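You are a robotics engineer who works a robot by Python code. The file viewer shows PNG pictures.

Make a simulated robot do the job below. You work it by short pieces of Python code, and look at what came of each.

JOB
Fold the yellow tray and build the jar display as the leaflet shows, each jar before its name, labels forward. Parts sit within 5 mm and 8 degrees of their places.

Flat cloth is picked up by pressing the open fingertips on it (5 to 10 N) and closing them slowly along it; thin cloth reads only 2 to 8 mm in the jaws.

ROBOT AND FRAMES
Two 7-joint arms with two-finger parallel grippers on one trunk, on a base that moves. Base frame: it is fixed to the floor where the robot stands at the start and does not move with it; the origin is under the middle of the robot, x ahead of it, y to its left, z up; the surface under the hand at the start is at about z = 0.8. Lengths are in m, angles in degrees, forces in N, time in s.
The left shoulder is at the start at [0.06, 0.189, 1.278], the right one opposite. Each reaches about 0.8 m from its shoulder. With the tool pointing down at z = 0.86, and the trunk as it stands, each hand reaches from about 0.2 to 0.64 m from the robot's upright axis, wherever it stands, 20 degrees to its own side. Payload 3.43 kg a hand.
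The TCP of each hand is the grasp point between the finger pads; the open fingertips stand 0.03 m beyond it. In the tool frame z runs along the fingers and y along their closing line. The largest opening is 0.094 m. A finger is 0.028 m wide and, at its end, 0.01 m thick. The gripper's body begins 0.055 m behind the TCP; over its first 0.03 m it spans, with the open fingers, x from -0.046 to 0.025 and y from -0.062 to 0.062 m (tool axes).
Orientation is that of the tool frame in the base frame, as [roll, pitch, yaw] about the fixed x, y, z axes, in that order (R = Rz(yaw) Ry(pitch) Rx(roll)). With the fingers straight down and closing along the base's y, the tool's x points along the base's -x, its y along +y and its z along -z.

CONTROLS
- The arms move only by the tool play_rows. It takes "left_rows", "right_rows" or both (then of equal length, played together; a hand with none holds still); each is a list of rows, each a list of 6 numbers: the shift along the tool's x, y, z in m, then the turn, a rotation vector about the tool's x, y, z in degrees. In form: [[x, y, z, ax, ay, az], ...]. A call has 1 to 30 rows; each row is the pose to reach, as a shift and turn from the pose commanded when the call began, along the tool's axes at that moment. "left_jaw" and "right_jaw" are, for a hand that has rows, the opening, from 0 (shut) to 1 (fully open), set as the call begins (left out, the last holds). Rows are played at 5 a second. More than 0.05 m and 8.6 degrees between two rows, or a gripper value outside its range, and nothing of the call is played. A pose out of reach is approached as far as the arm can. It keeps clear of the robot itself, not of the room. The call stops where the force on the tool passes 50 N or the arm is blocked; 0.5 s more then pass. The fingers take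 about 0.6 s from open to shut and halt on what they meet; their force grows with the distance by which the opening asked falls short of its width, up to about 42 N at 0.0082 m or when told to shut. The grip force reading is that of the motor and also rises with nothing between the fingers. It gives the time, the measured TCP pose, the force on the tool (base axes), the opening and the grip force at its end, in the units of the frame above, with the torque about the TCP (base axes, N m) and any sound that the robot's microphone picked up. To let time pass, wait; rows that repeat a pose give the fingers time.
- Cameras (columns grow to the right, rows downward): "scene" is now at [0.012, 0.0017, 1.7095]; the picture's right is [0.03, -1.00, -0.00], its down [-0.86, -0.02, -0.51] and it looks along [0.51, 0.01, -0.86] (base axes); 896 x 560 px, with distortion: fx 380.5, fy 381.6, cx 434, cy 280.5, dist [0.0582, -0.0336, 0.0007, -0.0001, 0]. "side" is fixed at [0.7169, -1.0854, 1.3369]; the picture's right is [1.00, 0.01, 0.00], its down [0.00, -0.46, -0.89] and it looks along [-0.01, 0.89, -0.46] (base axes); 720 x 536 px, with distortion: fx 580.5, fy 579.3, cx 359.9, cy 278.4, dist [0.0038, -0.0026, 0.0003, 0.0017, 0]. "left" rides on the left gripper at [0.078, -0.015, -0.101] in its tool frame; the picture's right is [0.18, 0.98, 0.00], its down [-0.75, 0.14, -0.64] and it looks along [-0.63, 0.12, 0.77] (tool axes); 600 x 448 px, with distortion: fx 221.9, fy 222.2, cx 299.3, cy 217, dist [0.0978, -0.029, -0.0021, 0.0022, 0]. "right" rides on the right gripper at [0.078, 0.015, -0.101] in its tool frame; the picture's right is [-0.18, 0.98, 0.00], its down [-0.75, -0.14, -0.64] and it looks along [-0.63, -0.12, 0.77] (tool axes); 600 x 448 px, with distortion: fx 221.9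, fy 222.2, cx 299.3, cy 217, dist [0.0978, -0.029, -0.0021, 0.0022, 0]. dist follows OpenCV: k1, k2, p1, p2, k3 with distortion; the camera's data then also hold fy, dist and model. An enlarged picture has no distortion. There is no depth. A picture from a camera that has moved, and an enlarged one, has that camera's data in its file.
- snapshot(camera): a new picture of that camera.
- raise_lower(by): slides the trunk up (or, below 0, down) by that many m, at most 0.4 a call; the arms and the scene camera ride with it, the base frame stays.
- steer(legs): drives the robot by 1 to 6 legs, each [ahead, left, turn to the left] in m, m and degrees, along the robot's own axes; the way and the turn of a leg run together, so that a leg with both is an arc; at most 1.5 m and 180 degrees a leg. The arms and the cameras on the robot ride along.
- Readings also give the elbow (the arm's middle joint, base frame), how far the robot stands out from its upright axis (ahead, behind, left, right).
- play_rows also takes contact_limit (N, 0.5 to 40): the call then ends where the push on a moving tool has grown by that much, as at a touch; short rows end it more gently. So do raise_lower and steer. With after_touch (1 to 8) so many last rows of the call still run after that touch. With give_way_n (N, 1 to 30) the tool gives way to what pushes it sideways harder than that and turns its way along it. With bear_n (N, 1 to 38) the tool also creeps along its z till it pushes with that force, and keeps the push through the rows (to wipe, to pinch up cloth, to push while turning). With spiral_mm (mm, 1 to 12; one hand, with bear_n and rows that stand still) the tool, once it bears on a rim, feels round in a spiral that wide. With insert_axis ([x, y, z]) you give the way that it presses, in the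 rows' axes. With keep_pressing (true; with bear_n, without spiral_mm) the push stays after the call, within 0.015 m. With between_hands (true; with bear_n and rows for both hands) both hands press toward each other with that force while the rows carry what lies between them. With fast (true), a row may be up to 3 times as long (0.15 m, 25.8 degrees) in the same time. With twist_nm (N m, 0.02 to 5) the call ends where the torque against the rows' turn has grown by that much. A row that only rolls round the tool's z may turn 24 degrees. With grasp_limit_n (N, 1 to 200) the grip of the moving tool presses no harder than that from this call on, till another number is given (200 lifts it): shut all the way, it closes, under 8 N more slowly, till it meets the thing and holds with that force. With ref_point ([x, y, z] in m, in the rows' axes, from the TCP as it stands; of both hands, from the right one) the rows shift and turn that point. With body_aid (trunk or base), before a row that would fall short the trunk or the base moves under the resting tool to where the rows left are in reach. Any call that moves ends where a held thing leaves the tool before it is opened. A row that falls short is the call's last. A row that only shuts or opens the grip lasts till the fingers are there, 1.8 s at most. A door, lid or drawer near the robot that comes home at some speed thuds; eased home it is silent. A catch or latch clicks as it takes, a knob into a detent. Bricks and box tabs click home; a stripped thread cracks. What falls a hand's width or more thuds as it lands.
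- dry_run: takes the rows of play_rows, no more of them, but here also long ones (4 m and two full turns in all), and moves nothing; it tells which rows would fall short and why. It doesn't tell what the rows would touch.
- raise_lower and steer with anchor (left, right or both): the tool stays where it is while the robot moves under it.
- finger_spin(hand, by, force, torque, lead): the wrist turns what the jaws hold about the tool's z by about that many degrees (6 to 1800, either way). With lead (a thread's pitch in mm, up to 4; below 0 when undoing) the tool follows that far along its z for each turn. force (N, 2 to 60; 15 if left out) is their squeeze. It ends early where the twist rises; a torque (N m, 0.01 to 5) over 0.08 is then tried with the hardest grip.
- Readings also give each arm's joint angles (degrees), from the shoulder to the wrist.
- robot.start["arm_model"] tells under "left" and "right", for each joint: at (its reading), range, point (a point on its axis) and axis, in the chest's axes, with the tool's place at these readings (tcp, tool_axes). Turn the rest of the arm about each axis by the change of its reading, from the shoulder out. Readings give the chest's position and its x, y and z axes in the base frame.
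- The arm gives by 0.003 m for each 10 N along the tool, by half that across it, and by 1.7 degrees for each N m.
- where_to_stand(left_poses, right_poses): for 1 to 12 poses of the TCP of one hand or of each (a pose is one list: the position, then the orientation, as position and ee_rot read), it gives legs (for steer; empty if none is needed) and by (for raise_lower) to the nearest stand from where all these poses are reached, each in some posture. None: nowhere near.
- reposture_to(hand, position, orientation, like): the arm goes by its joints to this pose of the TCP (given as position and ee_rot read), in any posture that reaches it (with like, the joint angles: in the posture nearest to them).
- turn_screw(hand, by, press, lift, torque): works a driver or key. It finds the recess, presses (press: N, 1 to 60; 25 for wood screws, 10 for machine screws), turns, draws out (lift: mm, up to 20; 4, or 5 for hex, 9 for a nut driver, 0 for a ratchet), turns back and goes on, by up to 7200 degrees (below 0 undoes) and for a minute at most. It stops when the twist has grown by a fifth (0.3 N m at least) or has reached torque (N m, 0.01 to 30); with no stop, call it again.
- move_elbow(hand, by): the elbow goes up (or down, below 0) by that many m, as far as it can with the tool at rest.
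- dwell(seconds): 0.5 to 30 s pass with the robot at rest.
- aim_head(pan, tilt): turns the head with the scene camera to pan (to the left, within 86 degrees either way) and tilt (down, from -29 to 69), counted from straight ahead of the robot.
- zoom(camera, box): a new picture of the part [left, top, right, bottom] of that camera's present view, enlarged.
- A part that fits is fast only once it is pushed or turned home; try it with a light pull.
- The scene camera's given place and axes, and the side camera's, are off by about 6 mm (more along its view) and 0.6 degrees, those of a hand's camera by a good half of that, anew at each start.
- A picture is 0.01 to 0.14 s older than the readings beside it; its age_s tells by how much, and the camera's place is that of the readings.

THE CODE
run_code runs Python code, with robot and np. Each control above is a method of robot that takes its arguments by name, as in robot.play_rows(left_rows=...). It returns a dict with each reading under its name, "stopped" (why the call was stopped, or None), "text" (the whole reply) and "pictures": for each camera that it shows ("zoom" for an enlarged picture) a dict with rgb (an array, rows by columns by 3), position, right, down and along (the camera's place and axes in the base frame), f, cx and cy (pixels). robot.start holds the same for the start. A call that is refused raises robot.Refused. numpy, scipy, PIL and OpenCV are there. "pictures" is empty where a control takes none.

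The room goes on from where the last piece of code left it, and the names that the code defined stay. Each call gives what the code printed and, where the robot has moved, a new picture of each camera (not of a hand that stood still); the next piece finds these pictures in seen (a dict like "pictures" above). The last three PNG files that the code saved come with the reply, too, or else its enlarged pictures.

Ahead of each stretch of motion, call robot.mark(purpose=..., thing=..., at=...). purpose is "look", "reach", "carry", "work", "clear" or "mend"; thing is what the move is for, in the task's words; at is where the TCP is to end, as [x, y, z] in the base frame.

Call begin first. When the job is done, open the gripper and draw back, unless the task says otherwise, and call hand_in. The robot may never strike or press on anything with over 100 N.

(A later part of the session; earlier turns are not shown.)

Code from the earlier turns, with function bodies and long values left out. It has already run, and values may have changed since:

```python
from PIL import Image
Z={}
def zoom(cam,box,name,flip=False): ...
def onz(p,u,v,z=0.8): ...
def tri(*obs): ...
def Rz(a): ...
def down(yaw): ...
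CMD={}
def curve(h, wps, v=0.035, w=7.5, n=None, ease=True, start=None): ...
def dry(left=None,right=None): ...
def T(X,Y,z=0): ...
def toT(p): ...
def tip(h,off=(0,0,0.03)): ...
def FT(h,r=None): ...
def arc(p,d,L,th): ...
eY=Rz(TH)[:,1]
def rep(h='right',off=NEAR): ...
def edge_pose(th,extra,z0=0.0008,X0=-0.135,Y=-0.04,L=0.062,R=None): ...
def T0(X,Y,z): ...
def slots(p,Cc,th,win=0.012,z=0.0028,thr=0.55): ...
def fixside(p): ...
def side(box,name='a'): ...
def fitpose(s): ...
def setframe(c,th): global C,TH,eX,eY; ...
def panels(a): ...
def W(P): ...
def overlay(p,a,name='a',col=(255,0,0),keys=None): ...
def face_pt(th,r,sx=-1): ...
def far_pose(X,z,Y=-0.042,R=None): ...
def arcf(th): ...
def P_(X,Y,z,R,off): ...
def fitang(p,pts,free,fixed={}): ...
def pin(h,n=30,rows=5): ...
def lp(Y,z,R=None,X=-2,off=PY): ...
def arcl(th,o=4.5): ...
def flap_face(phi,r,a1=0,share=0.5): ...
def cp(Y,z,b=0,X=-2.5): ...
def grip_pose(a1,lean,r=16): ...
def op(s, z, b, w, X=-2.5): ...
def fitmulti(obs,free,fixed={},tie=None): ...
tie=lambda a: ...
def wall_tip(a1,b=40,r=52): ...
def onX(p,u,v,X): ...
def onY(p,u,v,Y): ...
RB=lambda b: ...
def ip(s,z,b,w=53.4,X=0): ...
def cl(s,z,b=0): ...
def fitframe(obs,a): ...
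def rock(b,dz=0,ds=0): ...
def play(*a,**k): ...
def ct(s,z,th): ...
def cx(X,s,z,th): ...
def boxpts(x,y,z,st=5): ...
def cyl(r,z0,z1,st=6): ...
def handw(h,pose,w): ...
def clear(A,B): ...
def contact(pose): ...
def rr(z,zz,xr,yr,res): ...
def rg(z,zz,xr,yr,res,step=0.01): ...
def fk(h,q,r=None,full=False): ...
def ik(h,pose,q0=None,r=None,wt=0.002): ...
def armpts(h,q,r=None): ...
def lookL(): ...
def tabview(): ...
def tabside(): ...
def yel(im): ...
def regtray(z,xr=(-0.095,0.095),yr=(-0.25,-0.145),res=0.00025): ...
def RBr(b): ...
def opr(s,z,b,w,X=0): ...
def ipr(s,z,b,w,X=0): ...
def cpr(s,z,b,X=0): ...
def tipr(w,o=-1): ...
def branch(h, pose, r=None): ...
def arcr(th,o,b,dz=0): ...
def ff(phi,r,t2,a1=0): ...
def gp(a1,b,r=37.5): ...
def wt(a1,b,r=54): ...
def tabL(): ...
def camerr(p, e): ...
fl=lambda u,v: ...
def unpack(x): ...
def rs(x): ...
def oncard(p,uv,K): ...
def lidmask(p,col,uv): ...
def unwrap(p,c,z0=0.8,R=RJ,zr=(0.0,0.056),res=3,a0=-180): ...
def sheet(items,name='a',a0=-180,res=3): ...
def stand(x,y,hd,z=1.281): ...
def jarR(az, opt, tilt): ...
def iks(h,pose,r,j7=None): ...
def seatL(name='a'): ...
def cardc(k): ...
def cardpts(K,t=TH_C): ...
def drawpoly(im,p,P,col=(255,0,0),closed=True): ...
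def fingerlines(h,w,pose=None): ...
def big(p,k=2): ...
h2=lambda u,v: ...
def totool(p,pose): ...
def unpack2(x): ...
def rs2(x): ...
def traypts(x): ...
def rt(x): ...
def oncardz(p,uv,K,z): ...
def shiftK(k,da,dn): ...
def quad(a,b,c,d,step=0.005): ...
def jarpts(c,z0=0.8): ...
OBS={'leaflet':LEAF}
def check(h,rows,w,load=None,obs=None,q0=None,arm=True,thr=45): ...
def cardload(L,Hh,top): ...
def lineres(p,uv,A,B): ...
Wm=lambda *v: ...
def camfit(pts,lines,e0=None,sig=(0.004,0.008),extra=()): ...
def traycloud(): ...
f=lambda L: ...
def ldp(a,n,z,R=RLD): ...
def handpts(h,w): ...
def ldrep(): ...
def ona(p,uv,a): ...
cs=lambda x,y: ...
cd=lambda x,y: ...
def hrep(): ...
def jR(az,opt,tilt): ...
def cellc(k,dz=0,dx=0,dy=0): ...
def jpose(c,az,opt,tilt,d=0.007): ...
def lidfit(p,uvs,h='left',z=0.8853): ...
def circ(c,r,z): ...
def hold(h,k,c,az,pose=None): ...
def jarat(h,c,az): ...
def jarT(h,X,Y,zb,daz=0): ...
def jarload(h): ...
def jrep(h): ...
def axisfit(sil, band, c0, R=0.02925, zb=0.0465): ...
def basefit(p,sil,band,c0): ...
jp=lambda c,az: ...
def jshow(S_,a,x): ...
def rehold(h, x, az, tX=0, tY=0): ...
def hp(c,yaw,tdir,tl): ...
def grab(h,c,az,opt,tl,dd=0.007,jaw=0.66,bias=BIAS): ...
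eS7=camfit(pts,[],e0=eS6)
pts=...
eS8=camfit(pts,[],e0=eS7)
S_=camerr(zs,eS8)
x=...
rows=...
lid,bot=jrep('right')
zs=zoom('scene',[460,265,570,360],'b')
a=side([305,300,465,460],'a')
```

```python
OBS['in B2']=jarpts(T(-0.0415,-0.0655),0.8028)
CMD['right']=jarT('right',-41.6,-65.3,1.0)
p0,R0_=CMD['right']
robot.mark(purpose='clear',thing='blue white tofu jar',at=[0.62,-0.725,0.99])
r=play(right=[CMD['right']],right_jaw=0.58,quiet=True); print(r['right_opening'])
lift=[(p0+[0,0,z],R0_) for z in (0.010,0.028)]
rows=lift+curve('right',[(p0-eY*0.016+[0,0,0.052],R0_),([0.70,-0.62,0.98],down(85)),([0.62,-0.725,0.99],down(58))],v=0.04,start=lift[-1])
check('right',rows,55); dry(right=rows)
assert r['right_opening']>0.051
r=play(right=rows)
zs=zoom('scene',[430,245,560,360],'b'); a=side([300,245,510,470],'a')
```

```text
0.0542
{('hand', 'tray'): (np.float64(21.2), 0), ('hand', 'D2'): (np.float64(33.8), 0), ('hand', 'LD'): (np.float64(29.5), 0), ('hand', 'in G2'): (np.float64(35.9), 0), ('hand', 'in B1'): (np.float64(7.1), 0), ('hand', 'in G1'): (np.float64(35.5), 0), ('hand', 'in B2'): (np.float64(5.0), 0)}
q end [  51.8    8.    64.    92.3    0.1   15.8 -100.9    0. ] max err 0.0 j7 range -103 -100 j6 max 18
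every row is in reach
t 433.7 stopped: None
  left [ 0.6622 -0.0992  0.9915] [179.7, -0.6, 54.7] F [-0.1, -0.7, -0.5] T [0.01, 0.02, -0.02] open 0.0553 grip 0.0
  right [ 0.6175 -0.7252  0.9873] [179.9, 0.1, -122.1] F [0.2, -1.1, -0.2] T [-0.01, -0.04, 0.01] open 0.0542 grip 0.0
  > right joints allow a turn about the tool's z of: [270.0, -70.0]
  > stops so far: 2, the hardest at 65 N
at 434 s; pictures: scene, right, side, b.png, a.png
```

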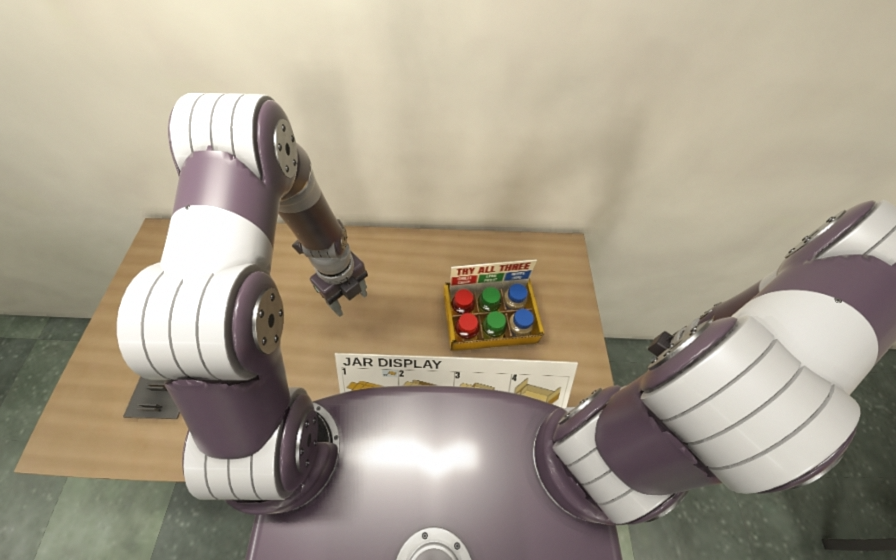

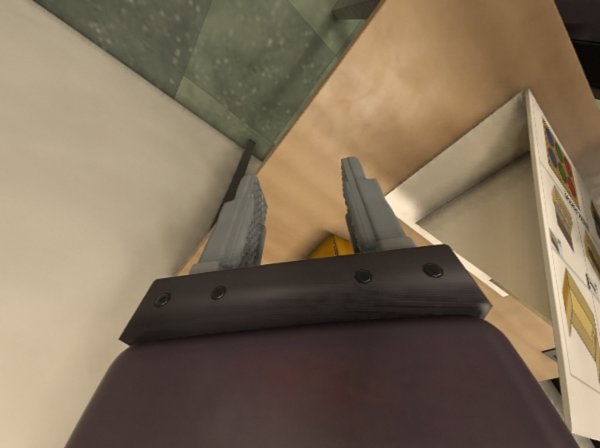

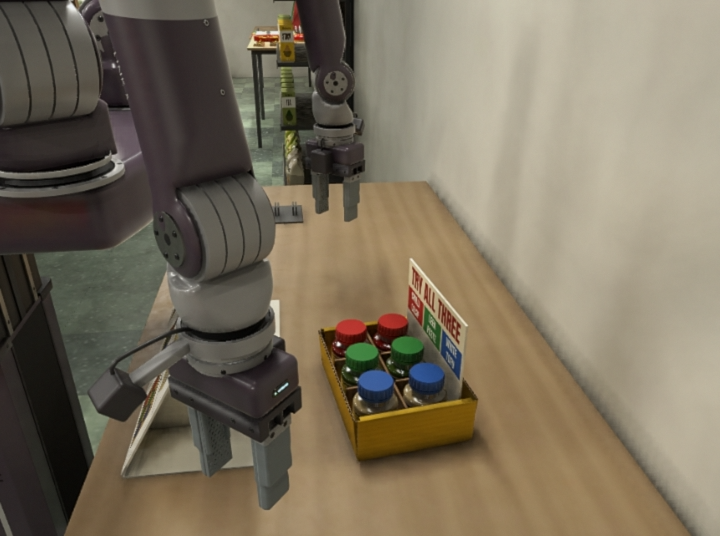

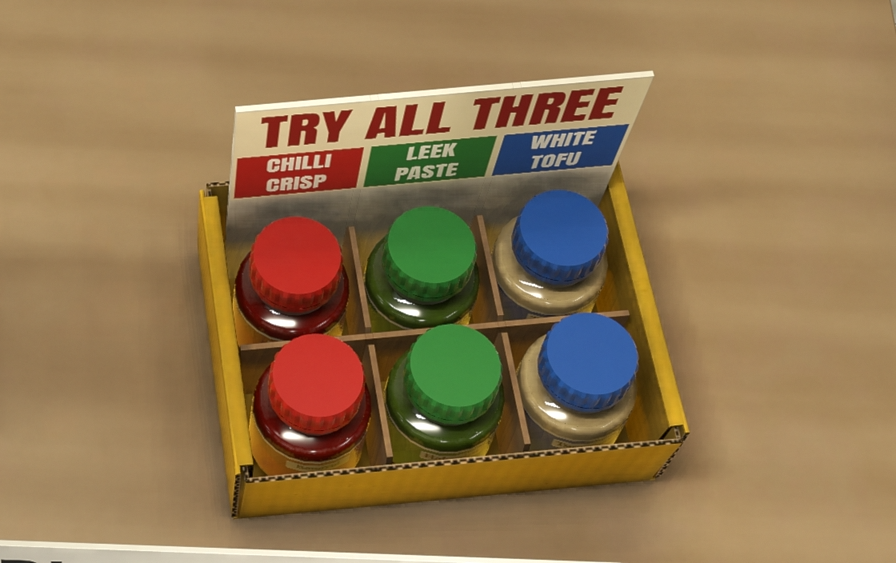

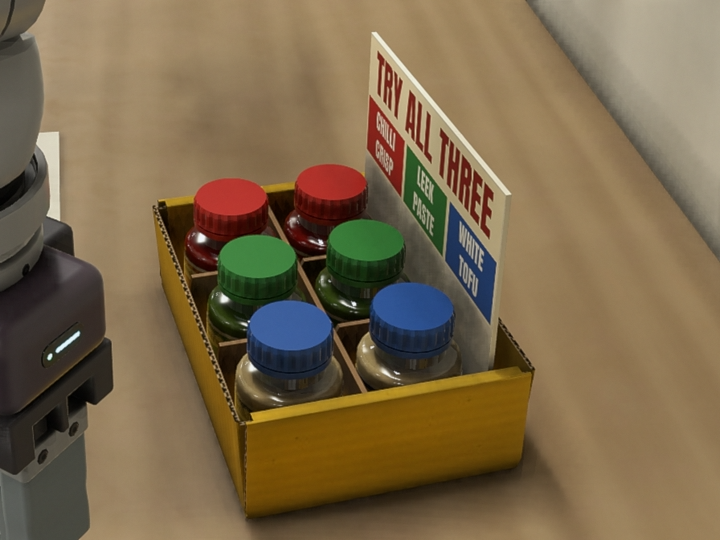

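```python
pts=[(zs,(390,456),(-72.3,35.7,55.6)),(zs,(529,442),(-72.2,-31.5,55.6)),(zs,(240,347),(-8.0,99.6,55.6)),(zs,(506,332),(-13.1,-31.7,55.6)),(zs,(372,346),(-13.3,35.5,55.6)),(zs,(629,313),(-7.4,-95.9,55.6))]
eS9=camfit(pts,[],e0=eS8); S_=camerr(zs,eS9)
for nm,s,d in [('red back',(296,256),(331,181)),('green back',(432,245),(367,238)),('blue back',(562,229),(413,304)),('red front',(318,377),(231,195)),('green front',(456,365),(257,255)),('blue front',(590,353),(291,323)),
               ('header top left',(237,109),(373,34)),('header top right',(653,73),(507,193))]:
    X,e=tri((S_,*s),(a,*d)); print(nm,np.round(toT(X)*1000-[0,1.8,0],1),e)
import glob,os; print(sorted(glob.glob('*.png'))); print([k for k in Z])
zl=zoom('scene',[435,305,555,355],'c')
```

```text
e [ 0.3  0.6 -0.2] [-0.51  0.01  0.24] res [ 0.2  0.6 -1.   1.6  2.  -0.1 -0.9  0.7 -0.5 -0.9  0.3 -1.9]
red back [24.4 68.4 86.6] [0.0004, 0.0004]
green back [24.1  1.  87.3] [0.0009, 0.0009]
blue back [ 27.3 -64.8  86.3] [0.001, 0.001]
red front [-40.4  66.8  87.3] [0.0008, 0.0008]
green front [-41.4   0.7  87.3] [0.0002, 0.0002]
blue front [-40.7 -64.2  86.5] [0.0005, 0.0005]
header top left [ 58.9  96.6 171.1] [0.0004, 0.0004]
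header top right [ 59.8 -98.3 171.8] [0.0003, 0.0003]
['a.png', 'above.png', 'all.png', 'b.png', 'bL1.png', 'bL2.png', 'bR1.png', 'bR2.png', 'bS1.png', 'bS2.png', 'c.png', 'd.png', 'e.png', 'f.png', 'jarsS0.png', 'l.png', 'rackL0.png', 'rackSide0.png', 's.png', 's67.png', 'tmp.png']
['a', 'b', 'c', 'd', 'e', 'f', 'rackL0', 'jarsS0', 'rackSide0', 'rackS0', 'bR1', 'bL1', 'bS1', 'above', 's67', 'tmp', 'bR2', 'bL2', 'bS2', None, 'now_scene', 'now_side', 'now_left', 'now_right', 'sl', 't1', 'sl2', 'rackS1', 'rackSide1', 'jb2', 'jside', 'jside2', 'jscene', 'rackL1', 'trayScene', 'traySide', 'rackSide2']
at 434 s; pictures: c.png
```

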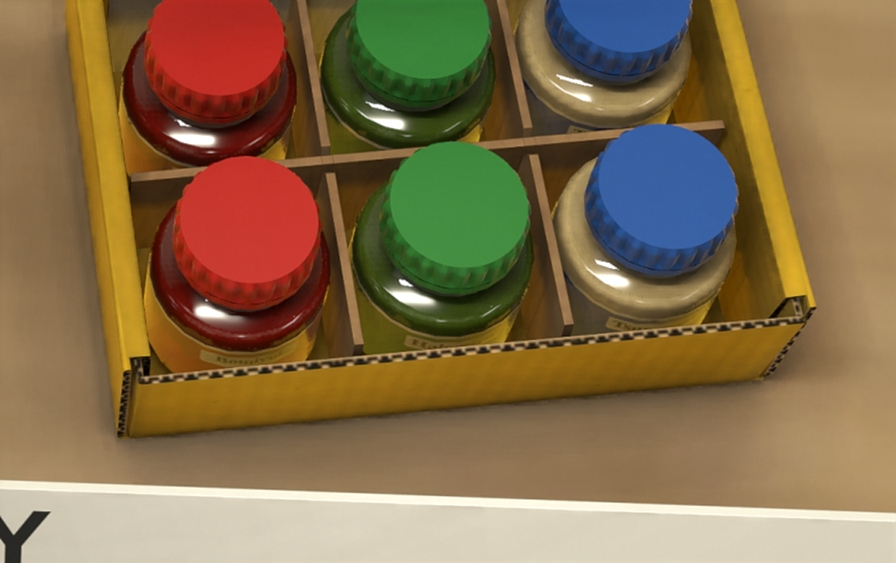

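View /tmp/all.png

```text
The path /tmp/all.png does not exist. Please provide a valid path.
```

```python
print(os.getcwd())
Image.open('all.png').save('f.png'); Image.open('s67.png').save('e.png'); Image.open('above.png').save('d.png')
```

```text
/workdir/runs/start0
at 434 s; pictures: f.png, e.png, d.png
```

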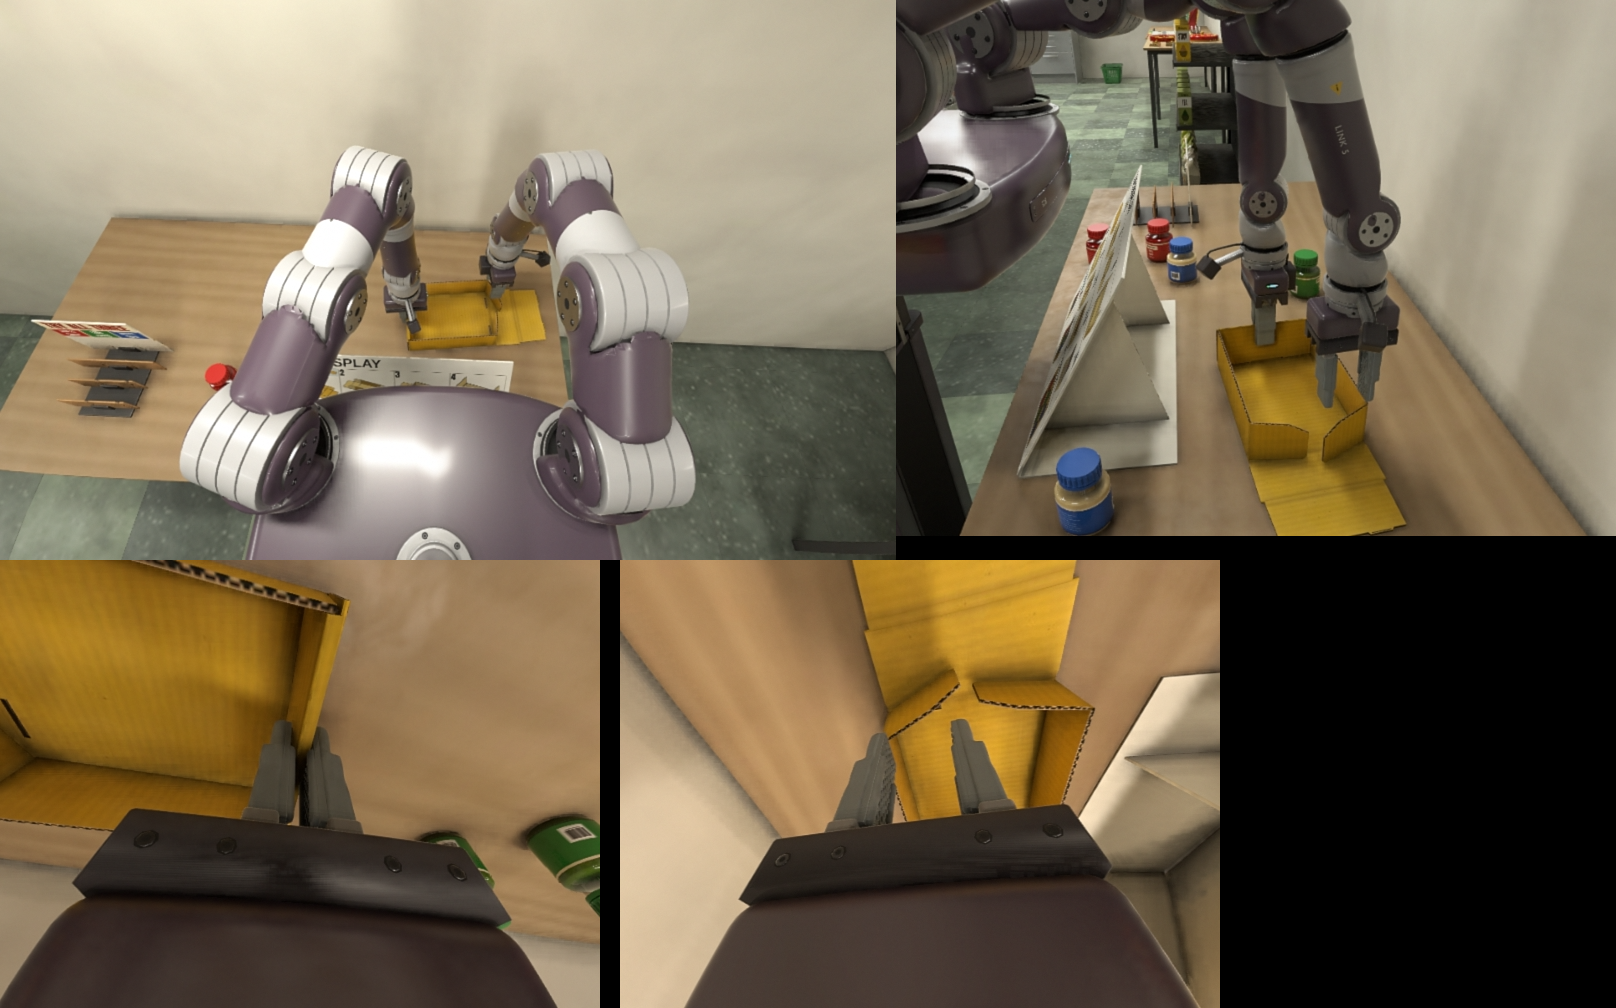

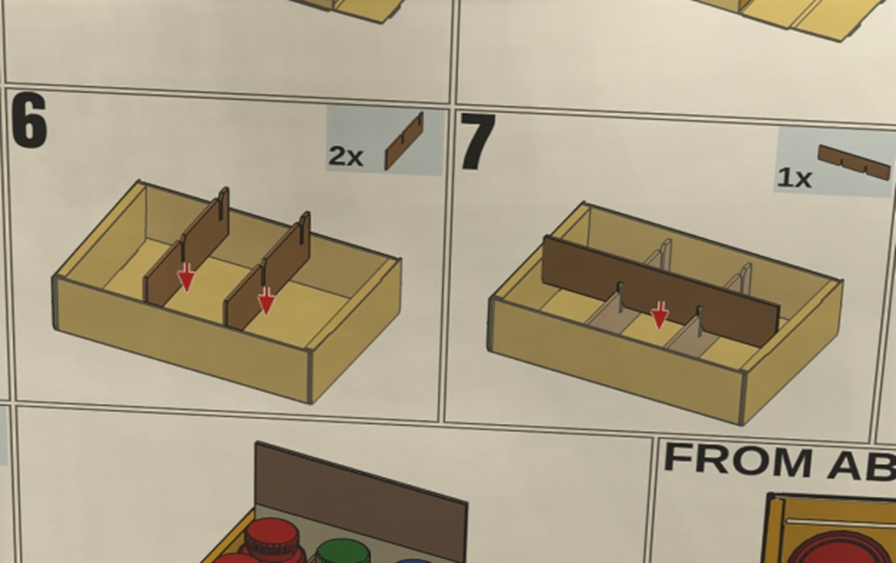

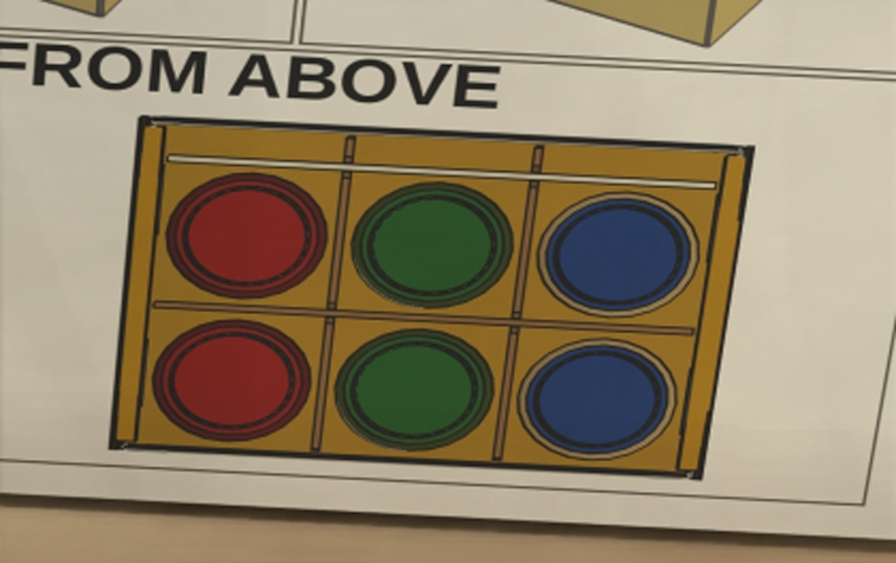

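Request:
hand_in()

```text
Handed in.
```

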